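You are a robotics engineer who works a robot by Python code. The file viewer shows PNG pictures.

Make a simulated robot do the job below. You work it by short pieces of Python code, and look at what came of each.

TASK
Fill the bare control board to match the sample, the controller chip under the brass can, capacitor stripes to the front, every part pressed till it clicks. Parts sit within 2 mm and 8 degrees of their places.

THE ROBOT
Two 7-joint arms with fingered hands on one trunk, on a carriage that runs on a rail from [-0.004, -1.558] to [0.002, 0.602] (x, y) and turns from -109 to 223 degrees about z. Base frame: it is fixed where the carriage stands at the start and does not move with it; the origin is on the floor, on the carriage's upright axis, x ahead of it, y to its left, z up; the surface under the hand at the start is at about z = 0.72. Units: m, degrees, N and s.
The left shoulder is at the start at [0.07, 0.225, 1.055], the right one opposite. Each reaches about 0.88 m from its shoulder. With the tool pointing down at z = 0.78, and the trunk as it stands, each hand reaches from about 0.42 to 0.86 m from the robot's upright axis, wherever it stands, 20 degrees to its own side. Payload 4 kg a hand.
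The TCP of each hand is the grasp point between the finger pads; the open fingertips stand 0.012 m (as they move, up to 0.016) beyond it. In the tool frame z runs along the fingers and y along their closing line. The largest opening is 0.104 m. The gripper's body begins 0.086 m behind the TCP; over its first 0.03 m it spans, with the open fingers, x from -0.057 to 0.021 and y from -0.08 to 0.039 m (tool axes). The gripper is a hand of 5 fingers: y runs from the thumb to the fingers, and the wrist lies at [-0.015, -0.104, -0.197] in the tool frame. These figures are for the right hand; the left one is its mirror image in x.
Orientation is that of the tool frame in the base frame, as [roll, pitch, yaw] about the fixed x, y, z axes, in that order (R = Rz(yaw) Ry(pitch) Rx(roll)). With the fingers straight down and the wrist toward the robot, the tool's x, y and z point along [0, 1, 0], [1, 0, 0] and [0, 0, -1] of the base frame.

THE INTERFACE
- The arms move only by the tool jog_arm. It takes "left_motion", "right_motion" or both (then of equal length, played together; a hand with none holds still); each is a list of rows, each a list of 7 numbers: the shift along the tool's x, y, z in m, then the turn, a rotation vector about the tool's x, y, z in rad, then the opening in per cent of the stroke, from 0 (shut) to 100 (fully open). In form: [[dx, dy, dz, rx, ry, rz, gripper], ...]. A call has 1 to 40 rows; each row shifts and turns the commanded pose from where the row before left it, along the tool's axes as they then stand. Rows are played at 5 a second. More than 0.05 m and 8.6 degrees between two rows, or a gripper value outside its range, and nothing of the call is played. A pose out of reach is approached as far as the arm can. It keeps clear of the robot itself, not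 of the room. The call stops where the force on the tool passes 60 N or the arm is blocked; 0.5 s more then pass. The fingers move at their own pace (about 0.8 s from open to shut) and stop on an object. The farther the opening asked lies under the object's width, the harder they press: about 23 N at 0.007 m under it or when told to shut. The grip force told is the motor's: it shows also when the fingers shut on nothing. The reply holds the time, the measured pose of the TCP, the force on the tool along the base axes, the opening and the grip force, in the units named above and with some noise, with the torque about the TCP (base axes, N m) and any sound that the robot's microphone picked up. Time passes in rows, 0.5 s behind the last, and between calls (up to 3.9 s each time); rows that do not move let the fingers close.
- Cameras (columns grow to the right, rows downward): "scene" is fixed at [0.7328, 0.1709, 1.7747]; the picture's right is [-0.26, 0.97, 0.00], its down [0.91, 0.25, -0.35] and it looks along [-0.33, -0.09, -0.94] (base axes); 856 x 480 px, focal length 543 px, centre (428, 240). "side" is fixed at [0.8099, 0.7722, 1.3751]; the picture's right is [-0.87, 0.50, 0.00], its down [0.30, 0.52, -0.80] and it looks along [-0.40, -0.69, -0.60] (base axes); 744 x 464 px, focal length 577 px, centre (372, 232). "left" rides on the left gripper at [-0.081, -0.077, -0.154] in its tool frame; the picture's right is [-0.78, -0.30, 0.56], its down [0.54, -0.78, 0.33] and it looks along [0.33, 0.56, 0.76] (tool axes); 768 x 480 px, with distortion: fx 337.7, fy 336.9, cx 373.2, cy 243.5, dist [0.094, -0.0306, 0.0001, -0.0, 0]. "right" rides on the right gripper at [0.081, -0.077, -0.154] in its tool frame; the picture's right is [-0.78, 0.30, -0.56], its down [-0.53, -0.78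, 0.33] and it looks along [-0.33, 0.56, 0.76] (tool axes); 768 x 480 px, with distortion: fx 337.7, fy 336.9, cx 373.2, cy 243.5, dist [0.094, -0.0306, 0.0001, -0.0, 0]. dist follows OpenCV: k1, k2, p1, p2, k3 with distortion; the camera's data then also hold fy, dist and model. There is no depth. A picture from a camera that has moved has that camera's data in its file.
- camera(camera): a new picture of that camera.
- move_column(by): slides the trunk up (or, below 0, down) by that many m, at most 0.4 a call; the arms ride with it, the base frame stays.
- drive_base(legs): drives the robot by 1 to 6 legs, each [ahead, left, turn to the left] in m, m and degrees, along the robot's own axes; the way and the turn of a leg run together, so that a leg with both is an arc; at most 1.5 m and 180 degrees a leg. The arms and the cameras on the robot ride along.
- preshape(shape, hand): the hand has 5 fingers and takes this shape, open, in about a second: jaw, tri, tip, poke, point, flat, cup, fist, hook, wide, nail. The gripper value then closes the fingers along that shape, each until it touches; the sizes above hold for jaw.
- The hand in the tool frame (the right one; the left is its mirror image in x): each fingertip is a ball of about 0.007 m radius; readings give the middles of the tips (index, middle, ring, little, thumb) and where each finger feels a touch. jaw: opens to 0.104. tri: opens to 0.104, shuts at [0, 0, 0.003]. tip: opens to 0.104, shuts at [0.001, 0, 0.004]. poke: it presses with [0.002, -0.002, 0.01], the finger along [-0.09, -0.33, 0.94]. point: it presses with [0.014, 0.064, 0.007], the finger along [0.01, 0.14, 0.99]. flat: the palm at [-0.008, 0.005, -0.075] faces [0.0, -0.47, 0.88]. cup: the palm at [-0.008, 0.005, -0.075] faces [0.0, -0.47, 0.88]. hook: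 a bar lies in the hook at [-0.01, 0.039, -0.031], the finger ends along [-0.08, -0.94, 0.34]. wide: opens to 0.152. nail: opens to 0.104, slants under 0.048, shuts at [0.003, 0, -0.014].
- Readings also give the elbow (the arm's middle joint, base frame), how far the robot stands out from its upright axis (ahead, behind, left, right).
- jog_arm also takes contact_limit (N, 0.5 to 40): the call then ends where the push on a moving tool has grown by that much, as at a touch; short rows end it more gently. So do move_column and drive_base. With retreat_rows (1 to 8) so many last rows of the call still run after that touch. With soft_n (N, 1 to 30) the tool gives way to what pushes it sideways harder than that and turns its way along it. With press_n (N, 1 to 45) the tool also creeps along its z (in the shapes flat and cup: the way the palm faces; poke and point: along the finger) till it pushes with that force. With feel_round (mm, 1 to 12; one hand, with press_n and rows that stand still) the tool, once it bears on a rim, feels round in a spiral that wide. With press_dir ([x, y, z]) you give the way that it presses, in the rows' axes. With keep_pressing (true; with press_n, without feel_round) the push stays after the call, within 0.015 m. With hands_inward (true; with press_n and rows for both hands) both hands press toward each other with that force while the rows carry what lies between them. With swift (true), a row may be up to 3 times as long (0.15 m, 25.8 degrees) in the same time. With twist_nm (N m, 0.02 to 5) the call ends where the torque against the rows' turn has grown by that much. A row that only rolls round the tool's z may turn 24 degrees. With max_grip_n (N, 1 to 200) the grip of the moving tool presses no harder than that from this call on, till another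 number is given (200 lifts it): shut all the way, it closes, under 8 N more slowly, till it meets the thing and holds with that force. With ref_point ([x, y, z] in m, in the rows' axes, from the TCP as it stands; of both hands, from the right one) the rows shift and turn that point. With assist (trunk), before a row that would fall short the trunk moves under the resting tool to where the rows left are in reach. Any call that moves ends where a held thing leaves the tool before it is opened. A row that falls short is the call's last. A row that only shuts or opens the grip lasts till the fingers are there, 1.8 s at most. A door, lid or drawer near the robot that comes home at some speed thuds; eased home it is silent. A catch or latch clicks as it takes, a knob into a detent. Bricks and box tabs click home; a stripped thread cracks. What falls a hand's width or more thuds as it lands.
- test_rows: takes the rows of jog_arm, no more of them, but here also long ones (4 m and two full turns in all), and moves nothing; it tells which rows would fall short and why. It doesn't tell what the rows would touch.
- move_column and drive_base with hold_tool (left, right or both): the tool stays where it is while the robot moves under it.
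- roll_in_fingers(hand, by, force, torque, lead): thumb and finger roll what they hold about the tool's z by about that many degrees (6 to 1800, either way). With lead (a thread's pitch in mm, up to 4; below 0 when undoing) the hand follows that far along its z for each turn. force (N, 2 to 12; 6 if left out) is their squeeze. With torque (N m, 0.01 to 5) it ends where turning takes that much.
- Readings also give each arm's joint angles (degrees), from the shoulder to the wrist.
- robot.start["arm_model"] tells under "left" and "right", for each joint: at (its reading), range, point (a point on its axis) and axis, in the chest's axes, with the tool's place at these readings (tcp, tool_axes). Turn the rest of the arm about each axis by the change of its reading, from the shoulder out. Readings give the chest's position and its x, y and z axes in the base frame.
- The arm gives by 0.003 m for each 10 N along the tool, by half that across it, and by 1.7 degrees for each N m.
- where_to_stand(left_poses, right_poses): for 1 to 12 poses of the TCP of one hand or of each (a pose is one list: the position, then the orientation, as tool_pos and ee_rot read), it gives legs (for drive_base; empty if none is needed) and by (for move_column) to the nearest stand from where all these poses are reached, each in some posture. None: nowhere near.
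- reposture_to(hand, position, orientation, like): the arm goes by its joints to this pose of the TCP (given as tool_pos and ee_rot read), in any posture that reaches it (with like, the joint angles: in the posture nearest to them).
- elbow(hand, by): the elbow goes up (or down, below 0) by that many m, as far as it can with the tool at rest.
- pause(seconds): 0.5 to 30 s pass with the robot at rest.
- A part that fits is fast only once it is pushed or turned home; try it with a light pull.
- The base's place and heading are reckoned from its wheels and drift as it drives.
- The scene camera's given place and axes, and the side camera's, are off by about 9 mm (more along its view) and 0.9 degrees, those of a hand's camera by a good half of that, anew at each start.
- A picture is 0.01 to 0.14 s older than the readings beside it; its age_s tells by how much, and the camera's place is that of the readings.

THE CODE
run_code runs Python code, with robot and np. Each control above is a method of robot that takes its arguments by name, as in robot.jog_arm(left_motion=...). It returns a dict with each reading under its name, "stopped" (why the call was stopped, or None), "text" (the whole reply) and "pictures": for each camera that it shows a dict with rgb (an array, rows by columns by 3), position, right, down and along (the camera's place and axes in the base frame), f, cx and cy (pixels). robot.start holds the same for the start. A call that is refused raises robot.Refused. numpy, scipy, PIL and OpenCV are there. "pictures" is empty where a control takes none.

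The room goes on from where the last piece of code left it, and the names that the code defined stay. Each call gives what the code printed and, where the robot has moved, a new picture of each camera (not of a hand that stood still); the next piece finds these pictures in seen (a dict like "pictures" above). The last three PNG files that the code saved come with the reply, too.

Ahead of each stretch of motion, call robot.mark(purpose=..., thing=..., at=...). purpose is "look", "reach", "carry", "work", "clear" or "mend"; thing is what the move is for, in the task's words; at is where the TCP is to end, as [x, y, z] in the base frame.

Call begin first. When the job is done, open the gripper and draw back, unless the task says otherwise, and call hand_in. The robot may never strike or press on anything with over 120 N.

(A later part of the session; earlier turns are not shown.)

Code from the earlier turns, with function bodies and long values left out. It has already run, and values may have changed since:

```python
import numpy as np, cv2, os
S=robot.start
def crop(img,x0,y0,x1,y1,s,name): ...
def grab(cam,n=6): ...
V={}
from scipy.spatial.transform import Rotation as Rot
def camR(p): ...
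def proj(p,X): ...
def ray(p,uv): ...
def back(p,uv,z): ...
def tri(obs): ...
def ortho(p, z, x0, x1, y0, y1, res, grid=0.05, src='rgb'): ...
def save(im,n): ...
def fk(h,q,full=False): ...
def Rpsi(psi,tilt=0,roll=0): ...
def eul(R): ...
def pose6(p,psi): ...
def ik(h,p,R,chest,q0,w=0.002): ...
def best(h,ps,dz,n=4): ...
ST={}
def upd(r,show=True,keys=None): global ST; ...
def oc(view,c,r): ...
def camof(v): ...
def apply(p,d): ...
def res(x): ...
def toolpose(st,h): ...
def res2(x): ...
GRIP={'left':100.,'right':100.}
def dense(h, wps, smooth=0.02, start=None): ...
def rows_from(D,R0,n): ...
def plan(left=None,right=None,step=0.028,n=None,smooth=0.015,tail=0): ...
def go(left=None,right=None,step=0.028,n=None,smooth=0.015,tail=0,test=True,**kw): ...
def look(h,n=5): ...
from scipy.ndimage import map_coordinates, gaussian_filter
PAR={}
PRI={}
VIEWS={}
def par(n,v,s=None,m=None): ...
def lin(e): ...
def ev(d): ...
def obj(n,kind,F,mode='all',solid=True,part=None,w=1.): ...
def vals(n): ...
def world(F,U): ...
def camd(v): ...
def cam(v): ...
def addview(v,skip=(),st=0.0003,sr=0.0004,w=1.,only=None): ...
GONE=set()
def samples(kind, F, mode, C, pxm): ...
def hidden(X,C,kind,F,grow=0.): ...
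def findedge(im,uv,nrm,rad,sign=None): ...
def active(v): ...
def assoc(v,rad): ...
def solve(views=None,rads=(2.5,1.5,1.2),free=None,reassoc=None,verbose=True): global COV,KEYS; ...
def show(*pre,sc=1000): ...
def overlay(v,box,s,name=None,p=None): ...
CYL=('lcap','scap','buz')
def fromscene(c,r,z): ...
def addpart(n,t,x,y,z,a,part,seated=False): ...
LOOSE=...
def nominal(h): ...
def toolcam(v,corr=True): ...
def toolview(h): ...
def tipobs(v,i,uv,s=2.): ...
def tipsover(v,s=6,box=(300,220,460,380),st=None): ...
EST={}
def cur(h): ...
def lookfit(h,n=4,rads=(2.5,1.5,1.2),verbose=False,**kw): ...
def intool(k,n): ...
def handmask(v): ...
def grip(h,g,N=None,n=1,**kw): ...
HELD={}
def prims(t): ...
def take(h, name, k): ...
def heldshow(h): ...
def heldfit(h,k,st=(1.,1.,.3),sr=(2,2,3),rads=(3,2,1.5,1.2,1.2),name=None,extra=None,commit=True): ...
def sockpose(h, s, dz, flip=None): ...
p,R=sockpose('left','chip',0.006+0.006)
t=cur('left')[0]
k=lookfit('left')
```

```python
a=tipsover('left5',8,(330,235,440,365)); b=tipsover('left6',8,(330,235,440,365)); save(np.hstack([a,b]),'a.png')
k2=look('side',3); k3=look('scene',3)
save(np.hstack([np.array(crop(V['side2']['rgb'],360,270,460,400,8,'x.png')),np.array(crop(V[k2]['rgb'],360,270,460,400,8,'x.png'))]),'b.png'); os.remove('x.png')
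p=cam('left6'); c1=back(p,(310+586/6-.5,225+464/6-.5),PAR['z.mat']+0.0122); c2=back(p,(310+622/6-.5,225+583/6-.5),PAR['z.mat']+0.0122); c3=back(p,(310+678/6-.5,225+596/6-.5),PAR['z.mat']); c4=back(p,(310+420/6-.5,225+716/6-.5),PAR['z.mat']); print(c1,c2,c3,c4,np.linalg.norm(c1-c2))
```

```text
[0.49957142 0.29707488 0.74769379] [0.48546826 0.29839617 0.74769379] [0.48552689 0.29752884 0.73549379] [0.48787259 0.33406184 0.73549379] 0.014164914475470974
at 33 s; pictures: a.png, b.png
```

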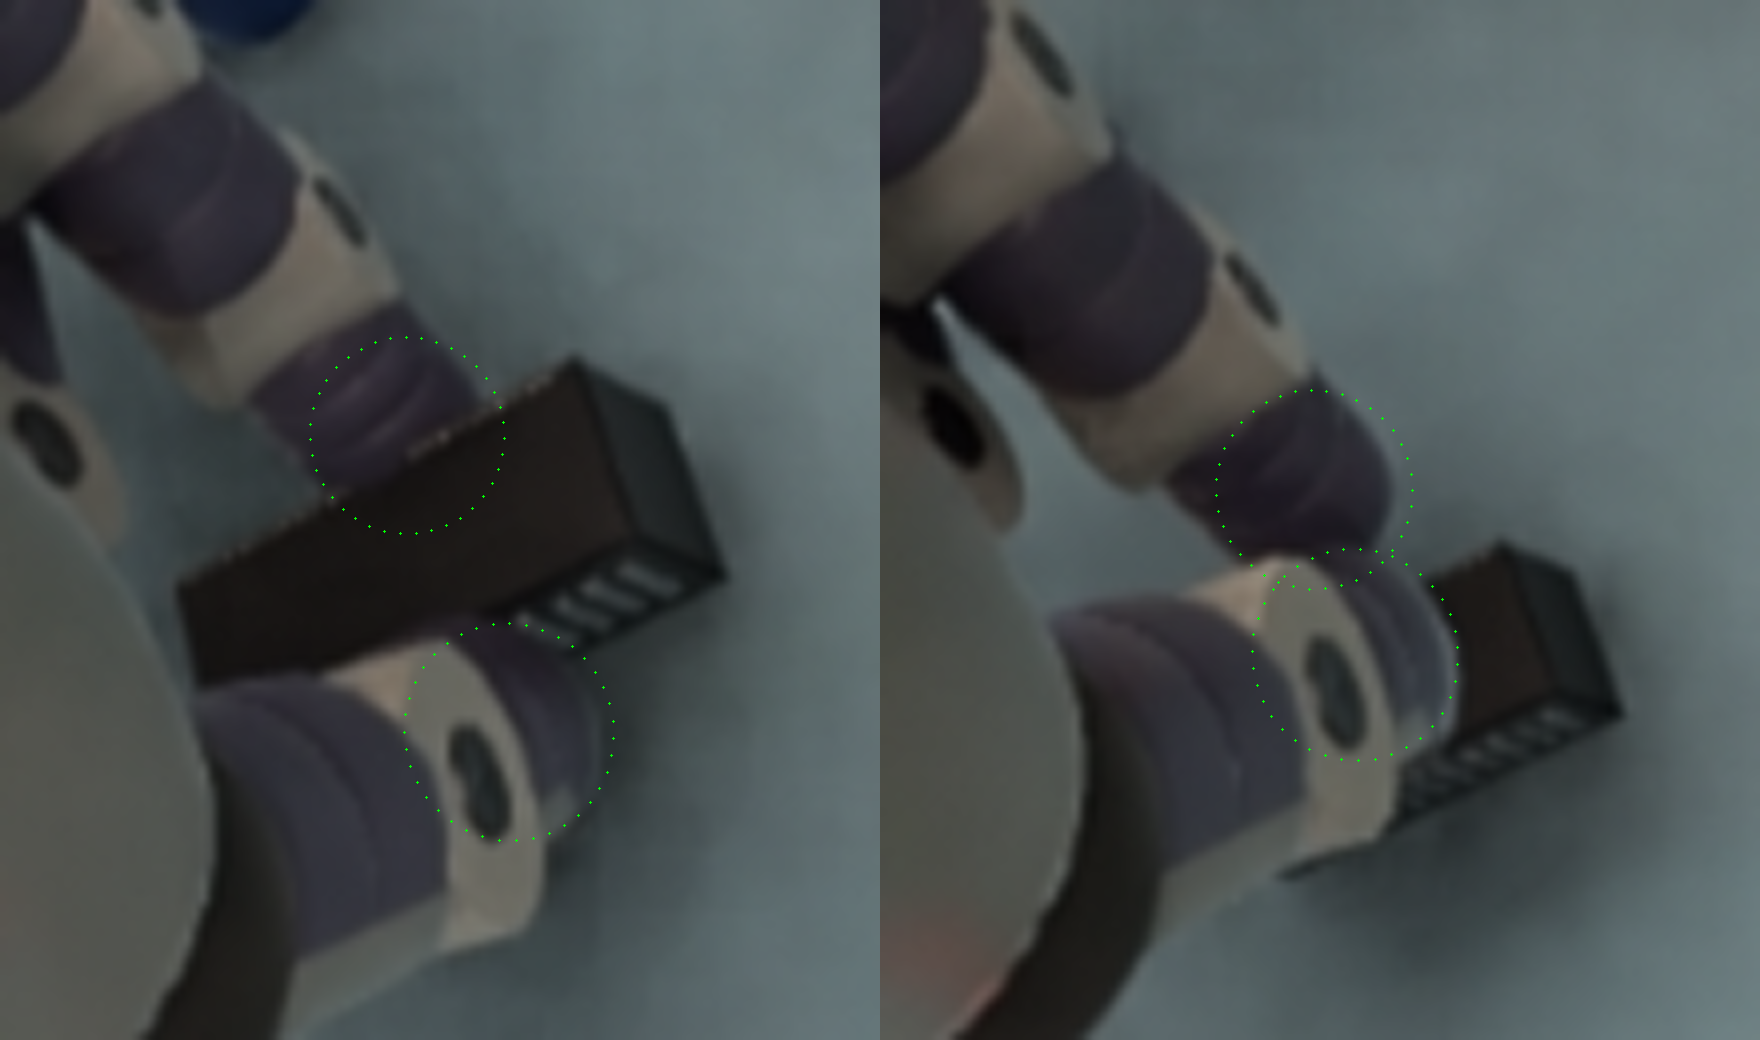

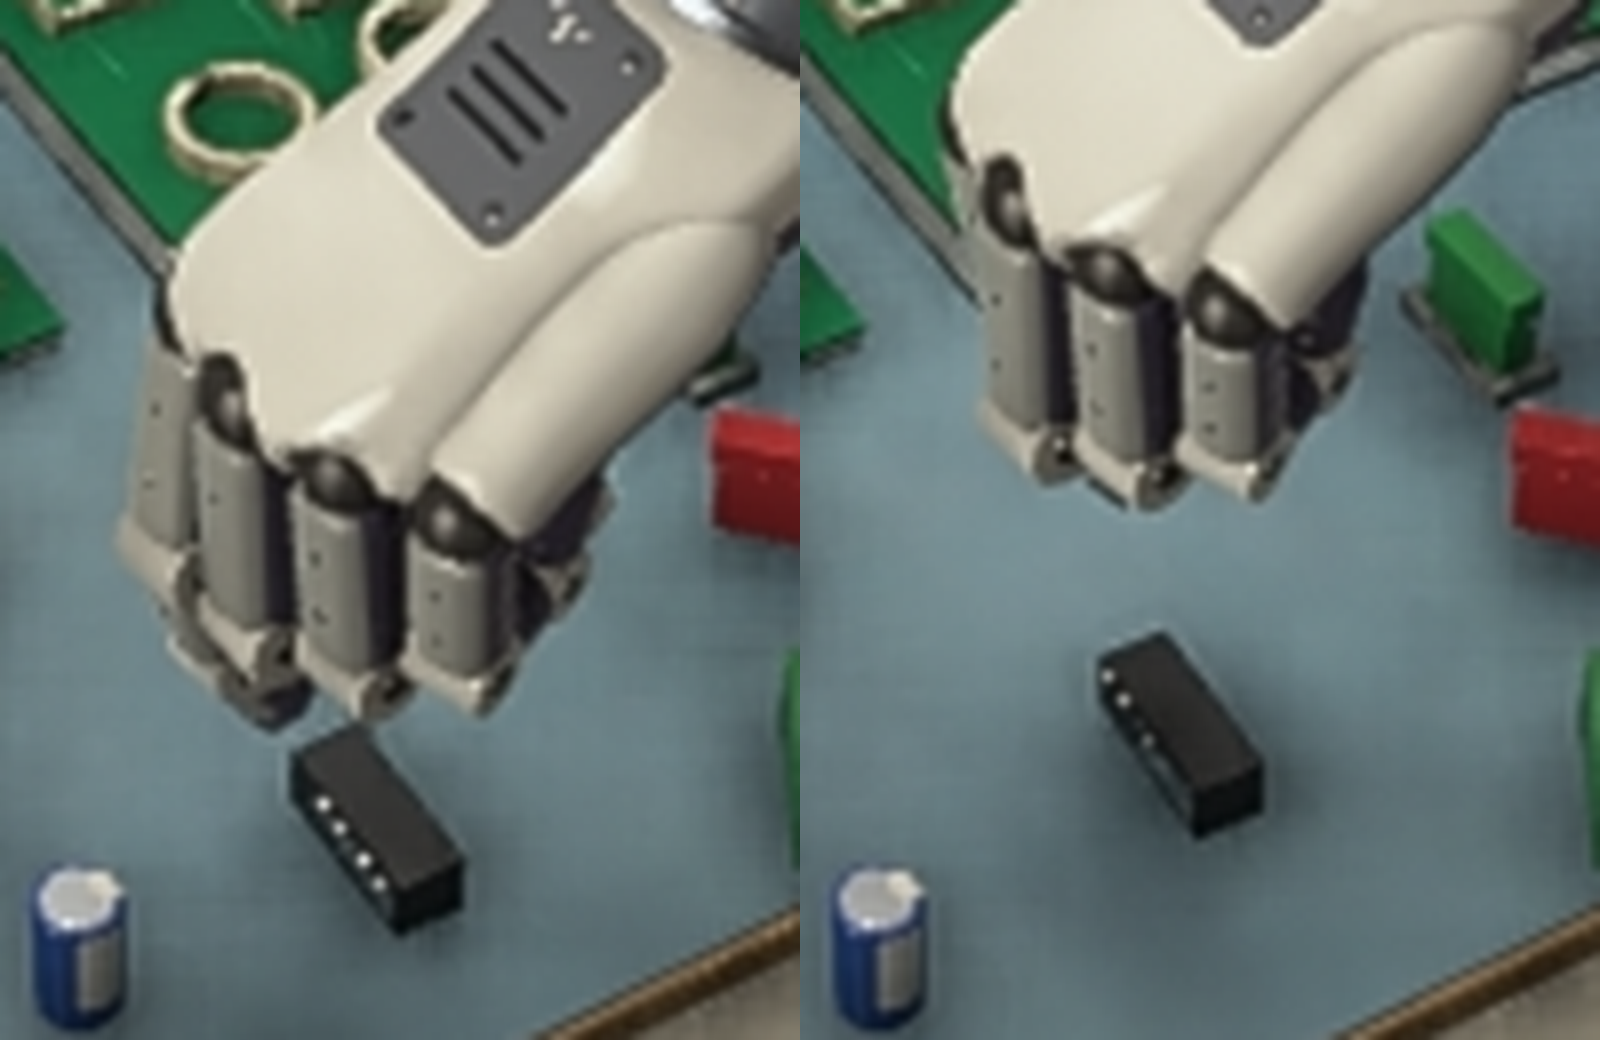

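```python
def relocate(old,new,x,y,a,z=None,views=()):
    t=LOOSE[old][0]; LOOSE[new]=(t,0,0,a,z or LOOSE[old][4]); GONE.add(old)
    addpart('P_'+new,t,par(f'p_{new}.x',x),par(f'p_{new}.y',y),LOOSE[new][4],0. if t in CYL else par(f'p_{new}.a',np.radians(a),0.15),new)
    for v in VIEWS:
        if v not in views: VIEWS[v]['skip'].add(new)
for v in VIEWS:
    for i in range(6):
        if f'{v}.v{i}' in PRI: PRI[f'{v}.v{i}']=(0,0.0005 if i<3 else 0.0007)
addview.__defaults__=((),0.0005,0.0007,1.,None)
del HELD['left']
relocate('chip','chip2',0.4937,0.3158,86.3,views=['left6']); addview(k2,w=0.7,only=lambda n:n.startswith('P_'))
solve(rads=(2,1.5,1.2),reassoc=['left6',k2]); show('left.','z.','p_chip2')
tgt=np.array([PAR['p_chip2.x'],PAR['p_chip2.y'],PAR['z.mat']+0.008]); psi=np.degrees(PAR['p_chip2.a'])-90
robot.mark(purpose='mend',thing='controller chip',at=[float(x) for x in tgt])
GRIP['left']=5
go(left=[(tgt+[0,0,0.035],psi,28),(tgt+[0,0,0.016],psi,28)],n=5,tail=1)
k=lookfit('left'); print(intool(k,'P_chip2')); show('p_chip2','z.')
```

```text
{'scene1': (1747, 0.25), 'side1': (1978, 0.28), 'left0': (673, 0.19), 'right0': (1217, 0.25), 'right1': (1236, 0.2), 'left3': (701, 0.19), 'left4': (533, 0.19), 'left6': (860, 0.18), 'side3': (584, 0.22)}
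left.m0=-4.4~0.5; left.m1=0.5~0.5; left.m2=1.3~1.0; left.m3=-3.6~1.2; left.m4=3.3~1.1; left.m5=-1.8~1.3; z.mat=735.4~1.1; z.table=723.2~1.2; z.board=742.9~1.1; z.sample=743.3~1.1; p_chip2.x=493.2~0.6; p_chip2.y=314.9~0.5; p_chip2.a=86.2~1.1
t: 34.0 | left_tool_pos: [0.4934, 0.315, 0.7589] | left_ee_rot: [-180.0, -0.2, 86.1] | left_ft_force: [-0.9, 0.2, 0.0] | left_ft_torque: [-0.03, 0.03, 0.0] | left_gripper_width: 0.0272 | left_grasp_force: 0.0 | left_fingertips: [[0.0003, 0.0214, 0.0042], [0.0084, -0.0038, -0.0481], [0.0259, -0.0071, -0.055], [0.0361, -0.008, -0.0621], [0.0, -0.023, 0.0026]] | chest position: [0.0005, 0.0007, 1.2352]
left7 tcp [492.9 313.4 759.9] eul [-1.7998e+02 -2.0000e-02  8.6020e+01] | corr [0.2 0.8 0.7] reading-cam [ 0.7  2.3 -0.3]
(array([ 1.5,  0. , 12.8]), np.float64(1.1))
p_chip2.x=493.0~0.5; p_chip2.y=315.0~0.5; p_chip2.a=87.1~0.5; z.mat=735.1~1.1; z.table=722.8~1.1; z.board=742.6~1.1; z.sample=742.9~1.1
at 34 s; pictures: scene, left, side
```

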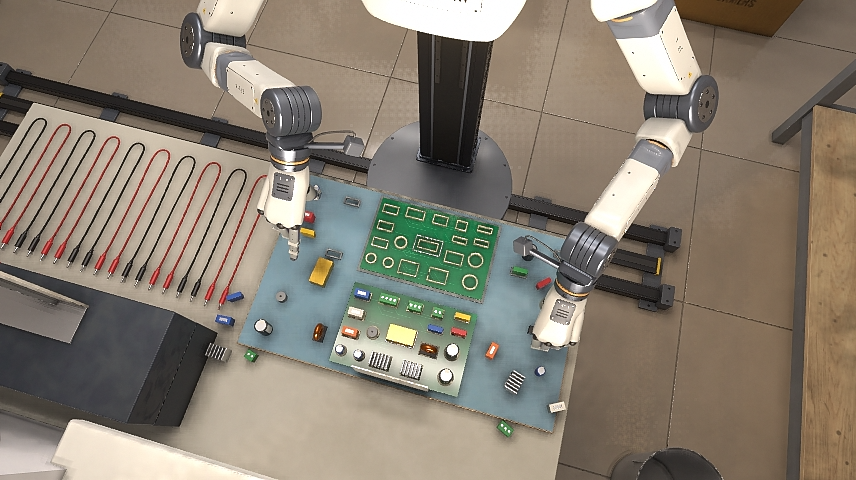

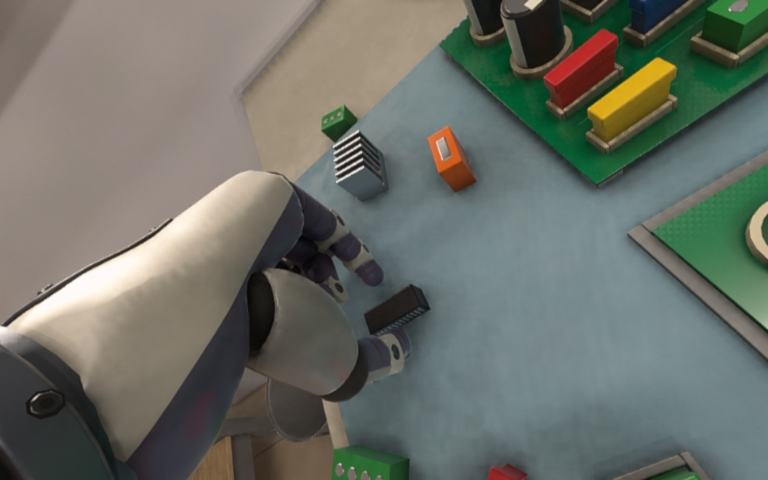

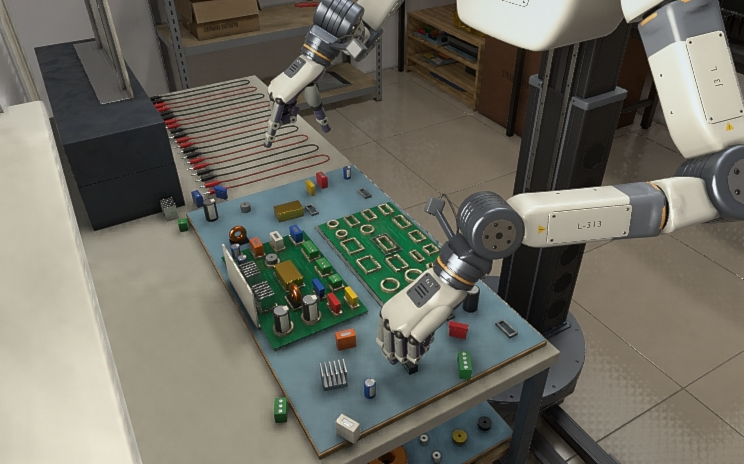

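```python
psi=np.degrees(PAR['p_chip2.a'])-90; R=Rpsi(psi); tgt=np.array([PAR['p_chip2.x'],PAR['p_chip2.y'],PAR['z.mat']+0.0094])-R@[-0.0004,0,0]
go(left=[(tgt+[0,0,0.008],psi,None),(tgt,psi,None)],n=6,tail=2,smooth=0.002,contact_limit=3.)
k=lookfit('left'); print(intool(k,'P_chip2')); show('p_chip2','z.')
```

```text
t: 35.8 | left_tool_pos: [0.4937, 0.317, 0.7434] | left_ee_rot: [-179.8, -0.1, 87.5] | left_ft_force: [0.2, 0.8, 2.1] | left_mean force: [-0.37, -0.12, 1.74] | left_ft_torque: [0.02, -0.02, 0.0] | left_gripper_width: 0.0288 | left_grasp_force: 0.0 | left_fingertips: [[0.0003, 0.0214, 0.0042], [0.0084, -0.0038, -0.0481], [0.0259, -0.0071, -0.055], [0.0361, -0.008, -0.0621], [0.0, -0.023, 0.0026]] | left_touch: [[-0.0028, 0.0234, 0.0115], -, -, -, -] | chest position: [0.0002, 0.0007, 1.2352]
left8 tcp [493.  316.2 745.3] eul [ 1.7997e+02 -4.0000e-02  8.7420e+01] | corr [ 0.  -0.3  0.6] reading-cam [ 0.7  0.5 -1.3]
(array([-1.1,  0.1, -1.6]), np.float64(-0.3))
p_chip2.x=493.1~0.5; p_chip2.y=315.1~0.5; p_chip2.a=87.1~0.4; z.mat=735.0~1.1; z.table=722.7~1.1; z.board=742.4~1.1; z.sample=742.7~1.1
at 36 s; pictures: scene, left, side
```

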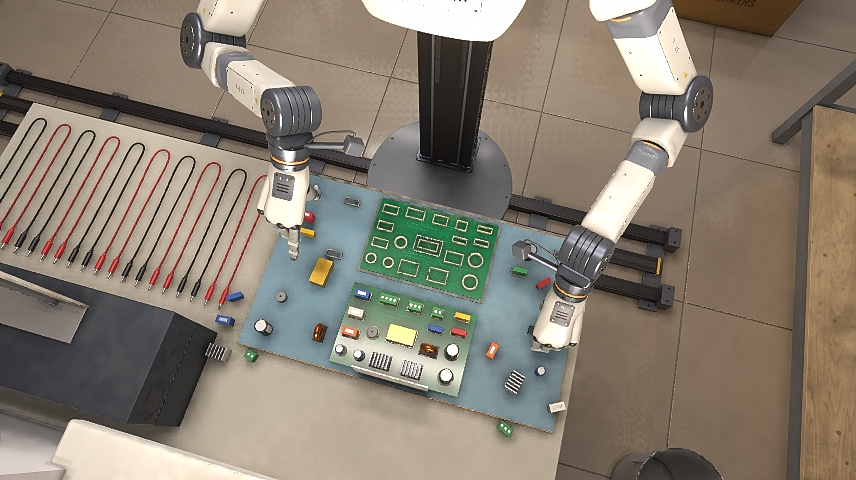

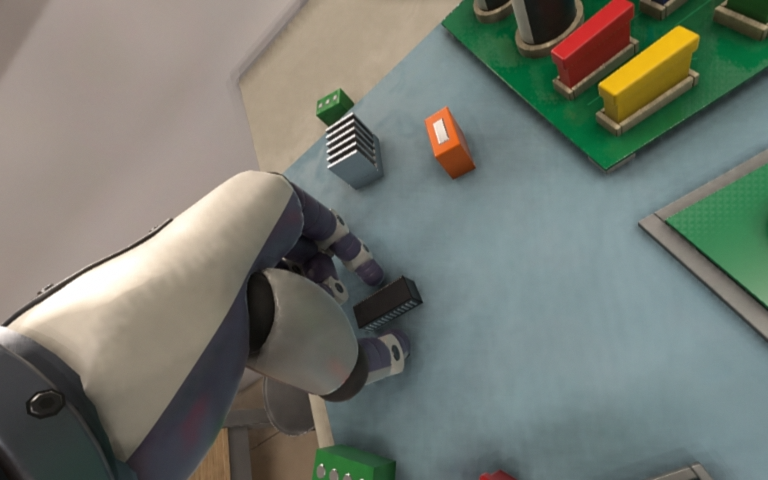

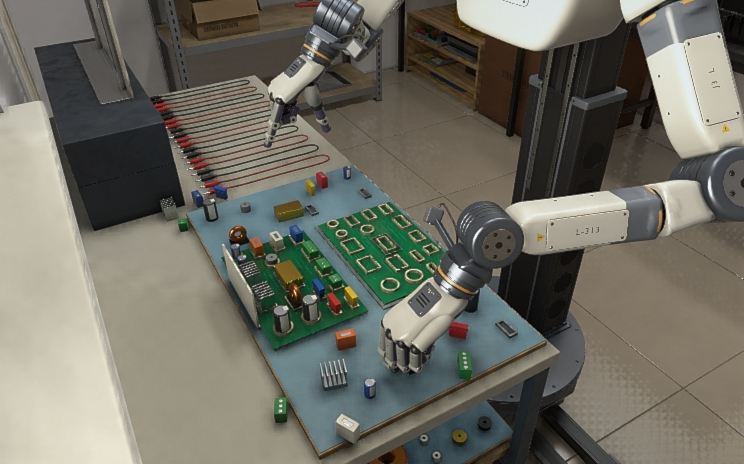

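```python
take('left','chip2','left8')
r=grip('left',0,5)
k=look('left',4); a=heldfit('left',k,st=(1,1.5,.15),sr=(1.5,1,3))
r=robot.jog_arm(left_motion=[[0,0,-0.004,0,0,0,0],[0,0,-0.005,0,0,0,0],[0,0,0,0,0,0,0]]); upd(r,keys='left')
k=look('left',4); b=heldfit('left',k,st=(.3,.3,1),sr=(2,3,2),commit=False)
save(np.hstack([a,b]),'a.png')
```

```text
held chip2 bottom [-1.09  0.11 10.33] rot [ 0.  -0.   0.3]
t: 37.2 | left_tool_pos: [0.4936, 0.3168, 0.7434] | left_ee_rot: [-179.8, -0.1, 87.5] | left_ft_force: [0.2, 0.5, 2.8] | left_mean force: [0.96, 0.24, 2.36] | left_ft_torque: [-0.04, -0.03, 0.01] | left_gripper_width: 0.0106 | left_grasp_force: 5.0 | left_fingertips: [[-0.001, 0.0112, 0.0043], [0.0081, -0.0045, -0.0499], [0.0247, -0.0067, -0.0588], [0.036, -0.0079, -0.065], [0.0008, -0.0133, 0.0029]] | left_touch: [[-0.0026, 0.0083, 0.0066], -, -, -, [0.0002, -0.0081, 0.003]] | chest position: [0.0002, 0.0005, 1.2352]
heldfit d [-0.02 -0.46 -0.01] [-1.9  0.5  1.5] sd [0.1  0.11 0.15] [0.8 0.7 0.5] n 93 med 0.17
held chip2 bottom [-1.06 -0.14 10.33] rot [-1.9  0.4  1.8]
t: 38.1 | left_tool_pos: [0.493, 0.3164, 0.7552] | left_ee_rot: [-179.7, -0.1, 87.5] | left_ft_force: [-0.5, -0.3, 0.0] | left_ft_torque: [0.0, 0.02, -0.01] | left_gripper_width: 0.0082 | left_grasp_force: 5.1 | left_fingertips: [[-0.001, 0.0112, 0.0043], [0.0079, -0.003, -0.0565], [0.0252, -0.0063, -0.0646], [0.0363, -0.007, -0.07], [0.0003, -0.0141, 0.0034]] | left_touch: [[-0.0021, 0.0062, 0.0034], -, -, -, [-0.0001, -0.0084, 0.0034]] | chest position: [0.0004, 0.0007, 1.2352]
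heldfit d [ 0.1  -0.18  0.53] [-0.1  0.4 -0.6] sd [0.17 0.2  0.38] [0.9 0.8 0.5] n 88 med 0.15
at 38 s; pictures: scene, left, side
```

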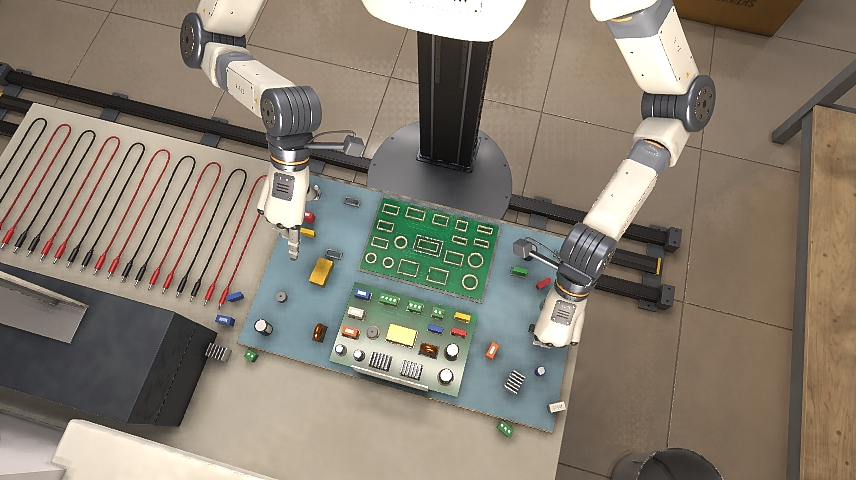

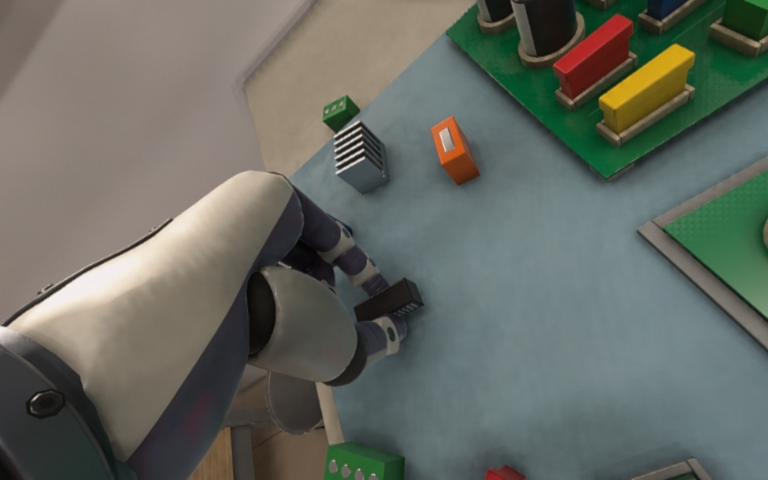

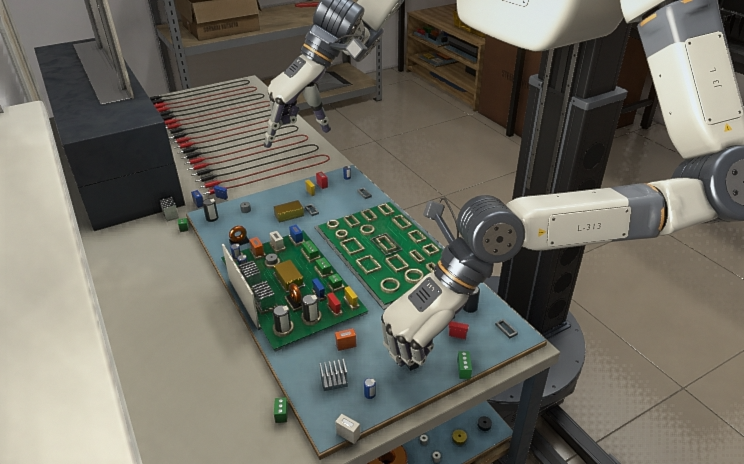

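```python
NF=[0]
def sv(im):
    NF[0]+=1; n=f'f{NF[0]:03d}.png'; save(im,n); return n
p,R=sockpose('left','chip',0.006+0.005); print(p,eul(R))
t=cur('left')[0]
robot.mark(purpose='carry',thing='controller chip',at=[float(x) for x in p])
go(left=[(np.r_[t[:2]*.9+p[:2]*.1,0.785],None,0),(np.r_[p[:2]*.92+t[:2]*.08,0.785],R,0),(p,R,0)],tail=2)
k=lookfit('left',rads=(3,2,1.5,1.2)); sv(heldfit('left',k,st=(.3,.3,1),sr=(2,3,2))); sv(overlay(k,(300,100,720,450),4))
show('left.','z.','rim','k_chip','chip.')
```

```text
[0.38124065 0.0668615  0.7637428 ] [-178.09518656    0.40057217   91.83599171]
t: 40.8 | left_tool_pos: [0.381, 0.0687, 0.761] | left_ee_rot: [-178.5, 0.4, 91.2] | left_ft_force: [-0.6, -0.6, 0.8] | left_mean force: [0.13, -0.03, 0.01] | left_ft_torque: [-0.02, 0.01, 0.01] | left_gripper_width: 0.0082 | left_grasp_force: 5.1 | left_fingertips: [[-0.001, 0.0112, 0.0043], [0.0082, -0.0025, -0.0579], [0.0256, -0.0048, -0.0634], [0.0363, -0.007, -0.07], [0.0003, -0.0141, 0.0034]] | left_touch: [[-0.0011, 0.0054, 0.0048], -, -, -, [0.0003, -0.0078, 0.0035]] | chest position: [0.0004, 0.0008, 1.2347]
left11 tcp [380.2  68.7 761.7] eul [-178.43    0.38   91.33] | corr [ 0.8 -0.4  0.4] reading-cam [ 1.6 -0.4 -0.3]
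heldfit d [-0.21 -0.14  0.57] [ 1.3  0.6 -0.4] sd [0.19 0.2  0.41] [0.9 0.8 0.6] n 95 med 0.32
held chip2 bottom [-1.2  -0.44 10.9 ] rot [-0.6  1.   1.4]
left.m0=-4.2~0.5; left.m1=0.1~0.5; left.m2=1.4~0.9; left.m3=-3.6~0.9; left.m4=1.9~0.7; left.m5=0.5~1.0; z.mat=734.8~1.0; z.table=722.6~1.0; z.board=742.3~1.0; z.sample=742.6~1.0; rim.h=6.1~0.1; rim.t=2.0~0.0; k_chip.x=380.6~0.4; k_chip.y=66.1~0.4; chip.L=36.0~0.2; chip.H=12.0~0.2; chip.gl=0.6~0.3; chip.W=14.1~0.1; chip.gw=0.9~0.2
at 41 s; pictures: scene, left, side, f001.png, f002.png
```

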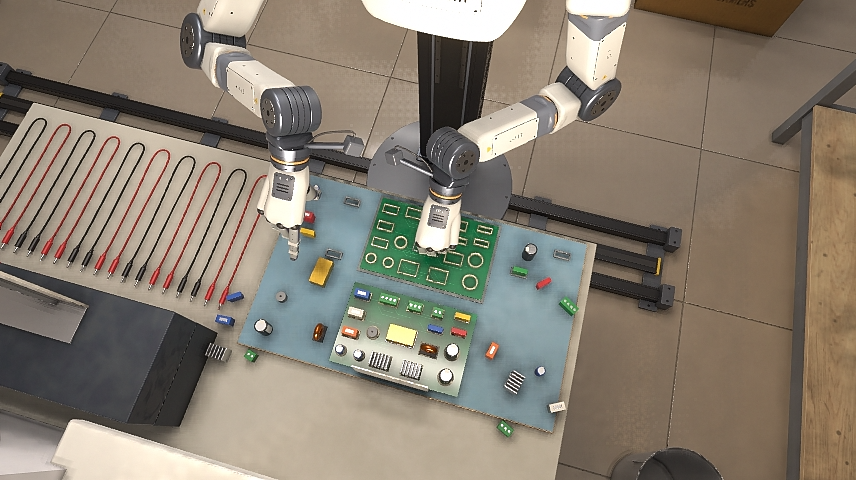

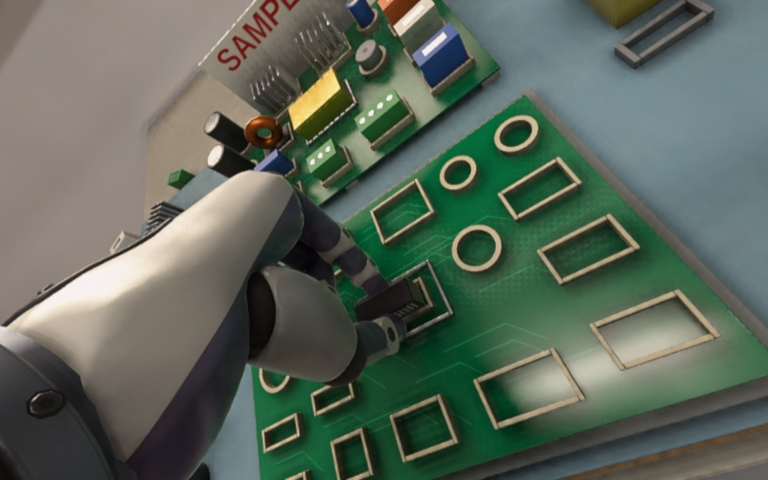

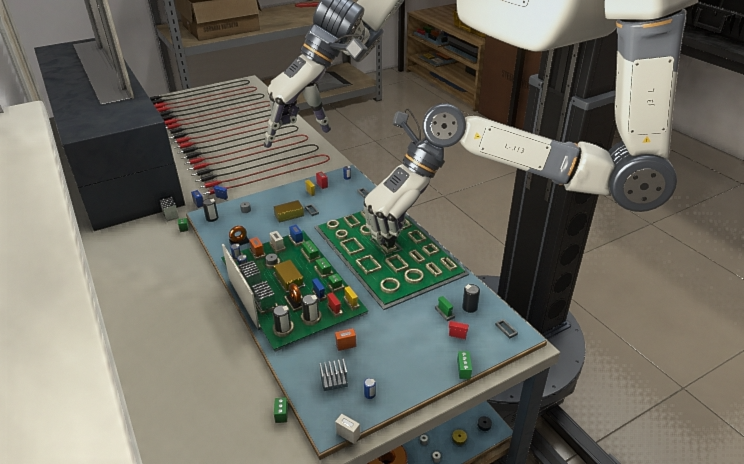

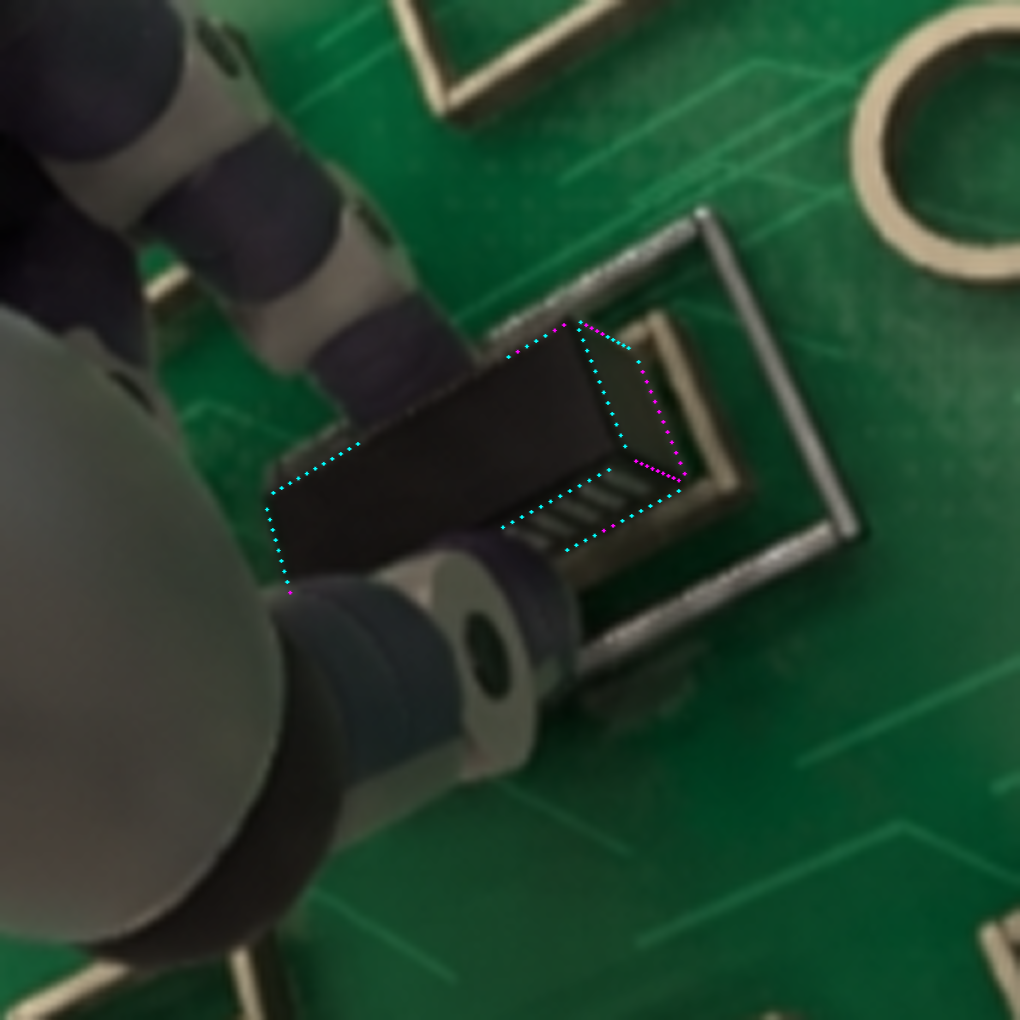

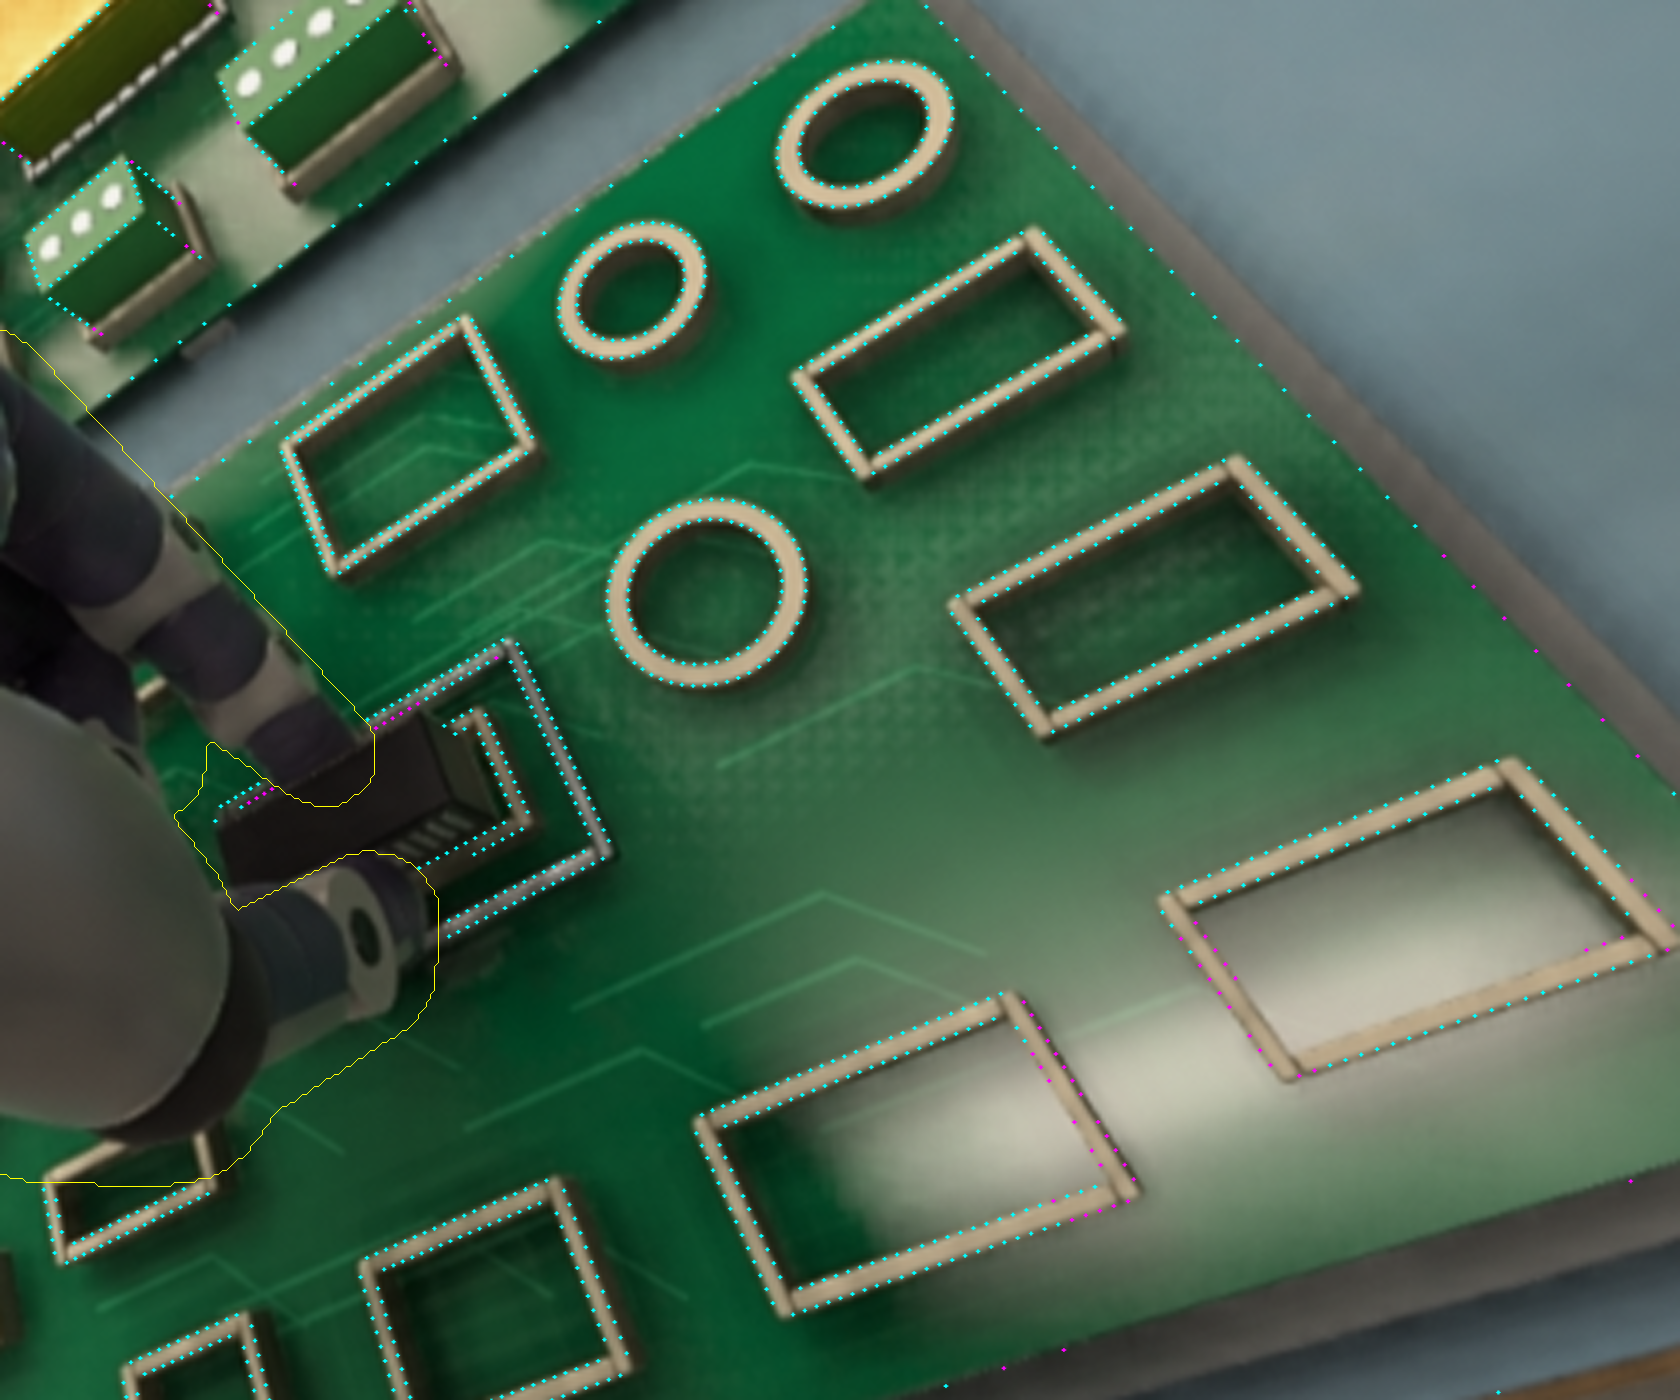

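```python
def wire(h,k,s=8,box=None,gam=0.55,pose=None,sock=None):
    H=HELD[h]; p=toolview(h); a,b=pose or (H['p'],H['R']); x0,y0,x1,y1=box or ((340,255,450,350) if h=='left' else (305,245,415,340))
    o=cv2.resize((255*(V[k]['f32'][y0:y1,x0:x1]/255)**gam).astype(np.float32),None,fx=s,fy=s,interpolation=cv2.INTER_CUBIC); o=np.clip(o,0,255).astype(np.uint8); C=b.T@(p['position']-a)
    for kind,F,mode in prims(H['typ']):
        U,T=samples(kind,F,mode,C,0.0006)
        for u in proj(p,world(F,U)@b.T+a): cv2.circle(o,tuple(np.round(((u-[x0,y0]+.5)*s-.5)*16).astype(int)),18,(0,255,255),-1,cv2.LINE_AA,4)
    return o
sv(np.hstack([wire('left','left10'),wire('left','left11')]))
```

```text
at 41 s; pictures: f003.png
```

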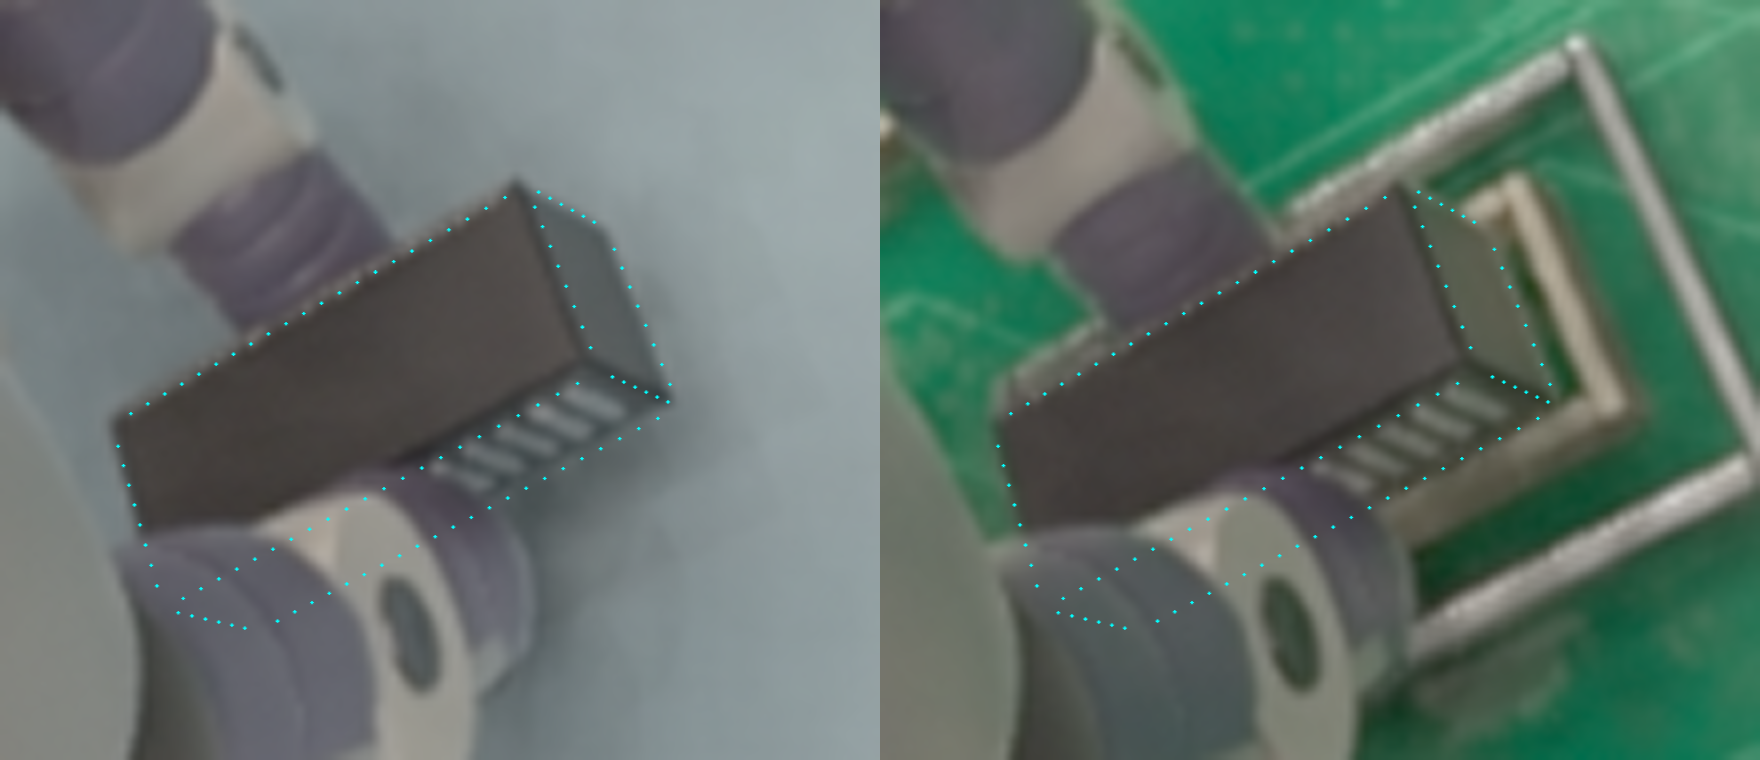

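```python
HELD['left']['p']=np.array([-1.05,-0.35,10.85])/1000; HELD['left']['R']=Rot.from_rotvec(np.radians([-1.2,0.8,1.3])).as_matrix()@np.diag([1,-1,-1.])
def err(h,s,k=None):
    t,R=toolcam(k or EST[h]); H=HELD[h]; F=vals('B_'+s); b=t+R@H['p']; Rw=R@H['R']; e=Rot.from_matrix(Rw@Rot.from_euler('z',-F[3]).as_matrix()).as_rotvec()
    print(f'{s}: part bottom - socket (mm)',np.round((b-F[:3])*1000,2),'rot (deg)',np.round(np.degrees(e),1)); return b-F[:3]
err('left','chip')
p,R=sockpose('left','chip',0.006+0.0015)
go(left=[(p,R,0)],n=2,tail=2,test=False)
k=lookfit('left'); err('left','chip'); sv(wire('left',k))
```

```text
chip: part bottom - socket (mm) [-1.01  1.41  8.58] rot (deg) [0.4 0.4 0.1]
t: 41.7 | left_tool_pos: [0.3816, 0.0676, 0.7598] | left_ee_rot: [-179.1, 0.8, 91.3] | left_ft_force: [-0.3, 0.5, 0.3] | left_mean force: [-0.5, -0.17, 0.27] | left_ft_torque: [-0.01, -0.02, -0.02] | left_gripper_width: 0.0082 | left_grasp_force: 4.7 | left_fingertips: [[-0.001, 0.0112, 0.0043], [0.0082, -0.0025, -0.0579], [0.0256, -0.0048, -0.0634], [0.0363, -0.007, -0.07], [0.0003, -0.0141, 0.0034]] | left_touch: [[-0.0008, 0.0056, 0.0037], -, -, -, [-0.0002, -0.0076, 0.0036]] | chest position: [0.0003, 0.0007, 1.2347]
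left12 tcp [381.7  67.3 760.6] eul [-178.98    0.84   91.31] | corr [0.3 0.5 1.1] reading-cam [0.2 0.7 0.4]
chip: part bottom - socket (mm) [0.65 0.03 7.82] rot (deg) [-0.  -0.2  0.1]
at 42 s; pictures: scene, side, f004.png
```

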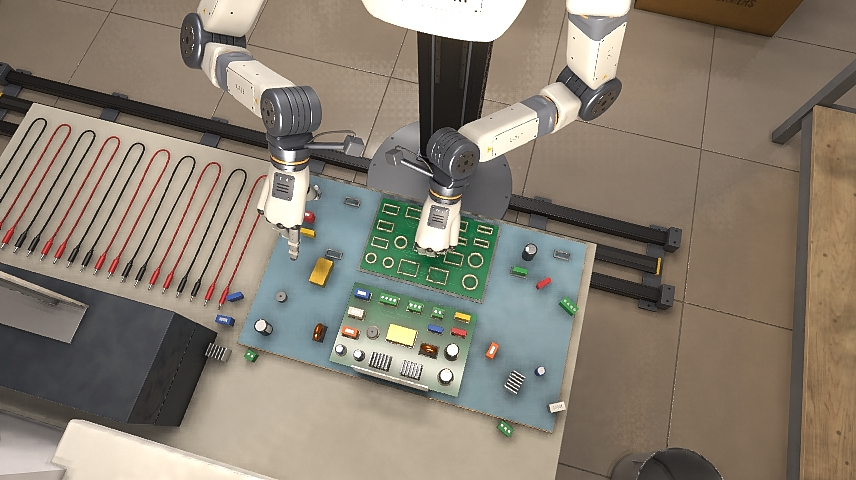

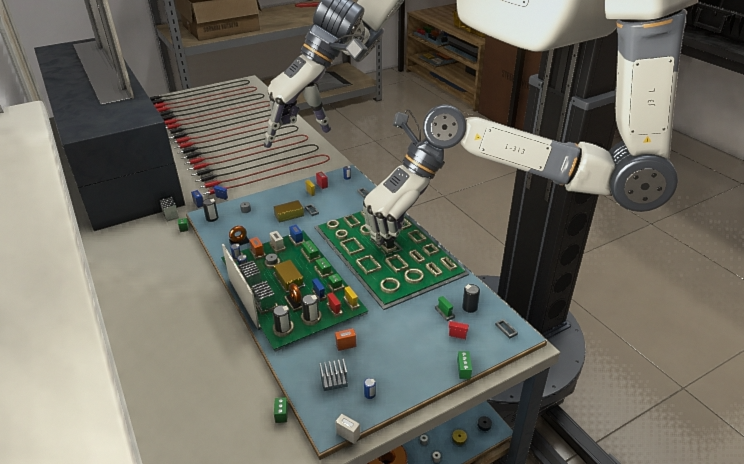

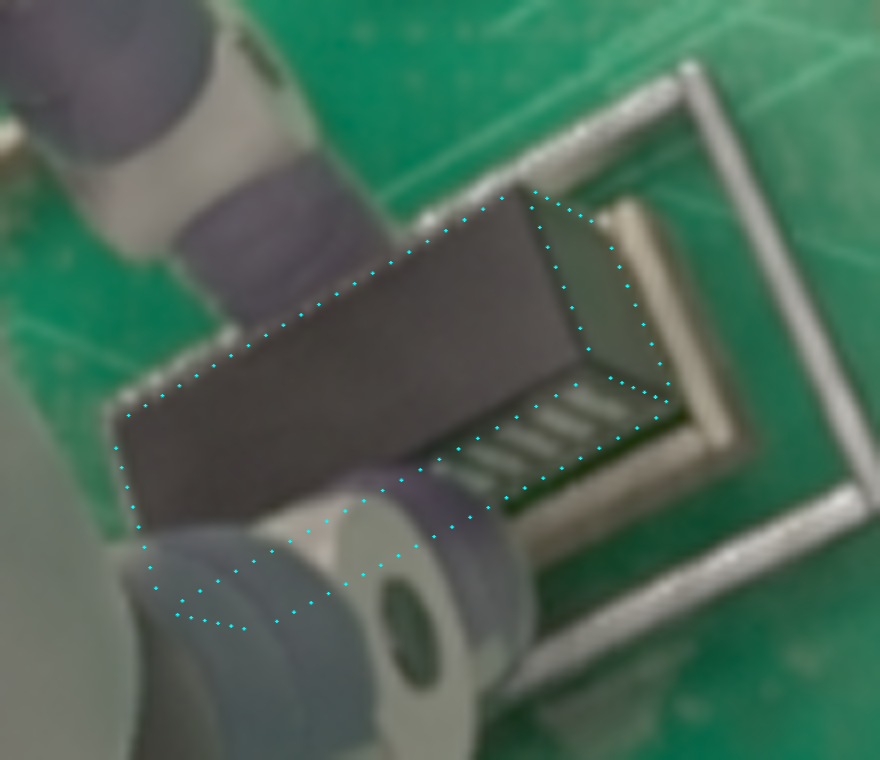

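```python
p,R=sockpose('left','chip',0.0045); p=p+[0.0001,0,0]
go(left=[(p+[0,0,0.0025],R,0),(p,R,0)],n=4,tail=2,test=False,smooth=0.0003)
k=lookfit('left'); sv(heldfit('left',k,st=(.3,.3,.5),sr=(2,3,2),commit=False)); err('left','chip'); sv(wire('left',k))
```

```text
t: 43.1 | left_tool_pos: [0.3812, 0.0681, 0.7558] | left_ee_rot: [-178.5, 1.0, 91.4] | left_ft_force: [-1.2, 0.2, 0.8] | left_mean force: [-0.54, 0.62, 0.89] | left_ft_torque: [-0.03, -0.02, -0.04] | left_gripper_width: 0.0082 | left_grasp_force: 5.1 | left_fingertips: [[-0.001, 0.0112, 0.0043], [0.0082, -0.0025, -0.0579], [0.0256, -0.0048, -0.0634], [0.0363, -0.007, -0.07], [0.0003, -0.0141, 0.0034]] | left_touch: [[-0.0014, 0.0071, 0.0042], -, -, -, [-0.0007, -0.0084, 0.0023]] | chest position: [0.0002, 0.0008, 1.2347]
left13 tcp [381.3  66.8 756.5] eul [-178.48    1.05   91.33] | corr [1.  0.3 0.2] reading-cam [ 0.9  1.6 -0.5]
heldfit d [ 0.12  0.09 -0.18] [ 1.1 -4.1  1.2] sd [0.16 0.19 0.36] [0.9 1.5 0.7] n 81 med 0.22
chip: part bottom - socket (mm) [ 0.19 -0.59  4.07] rot (deg) [-0.3  0.3  0.2]
at 43 s; pictures: scene, left, side, f005.png, f006.png
```

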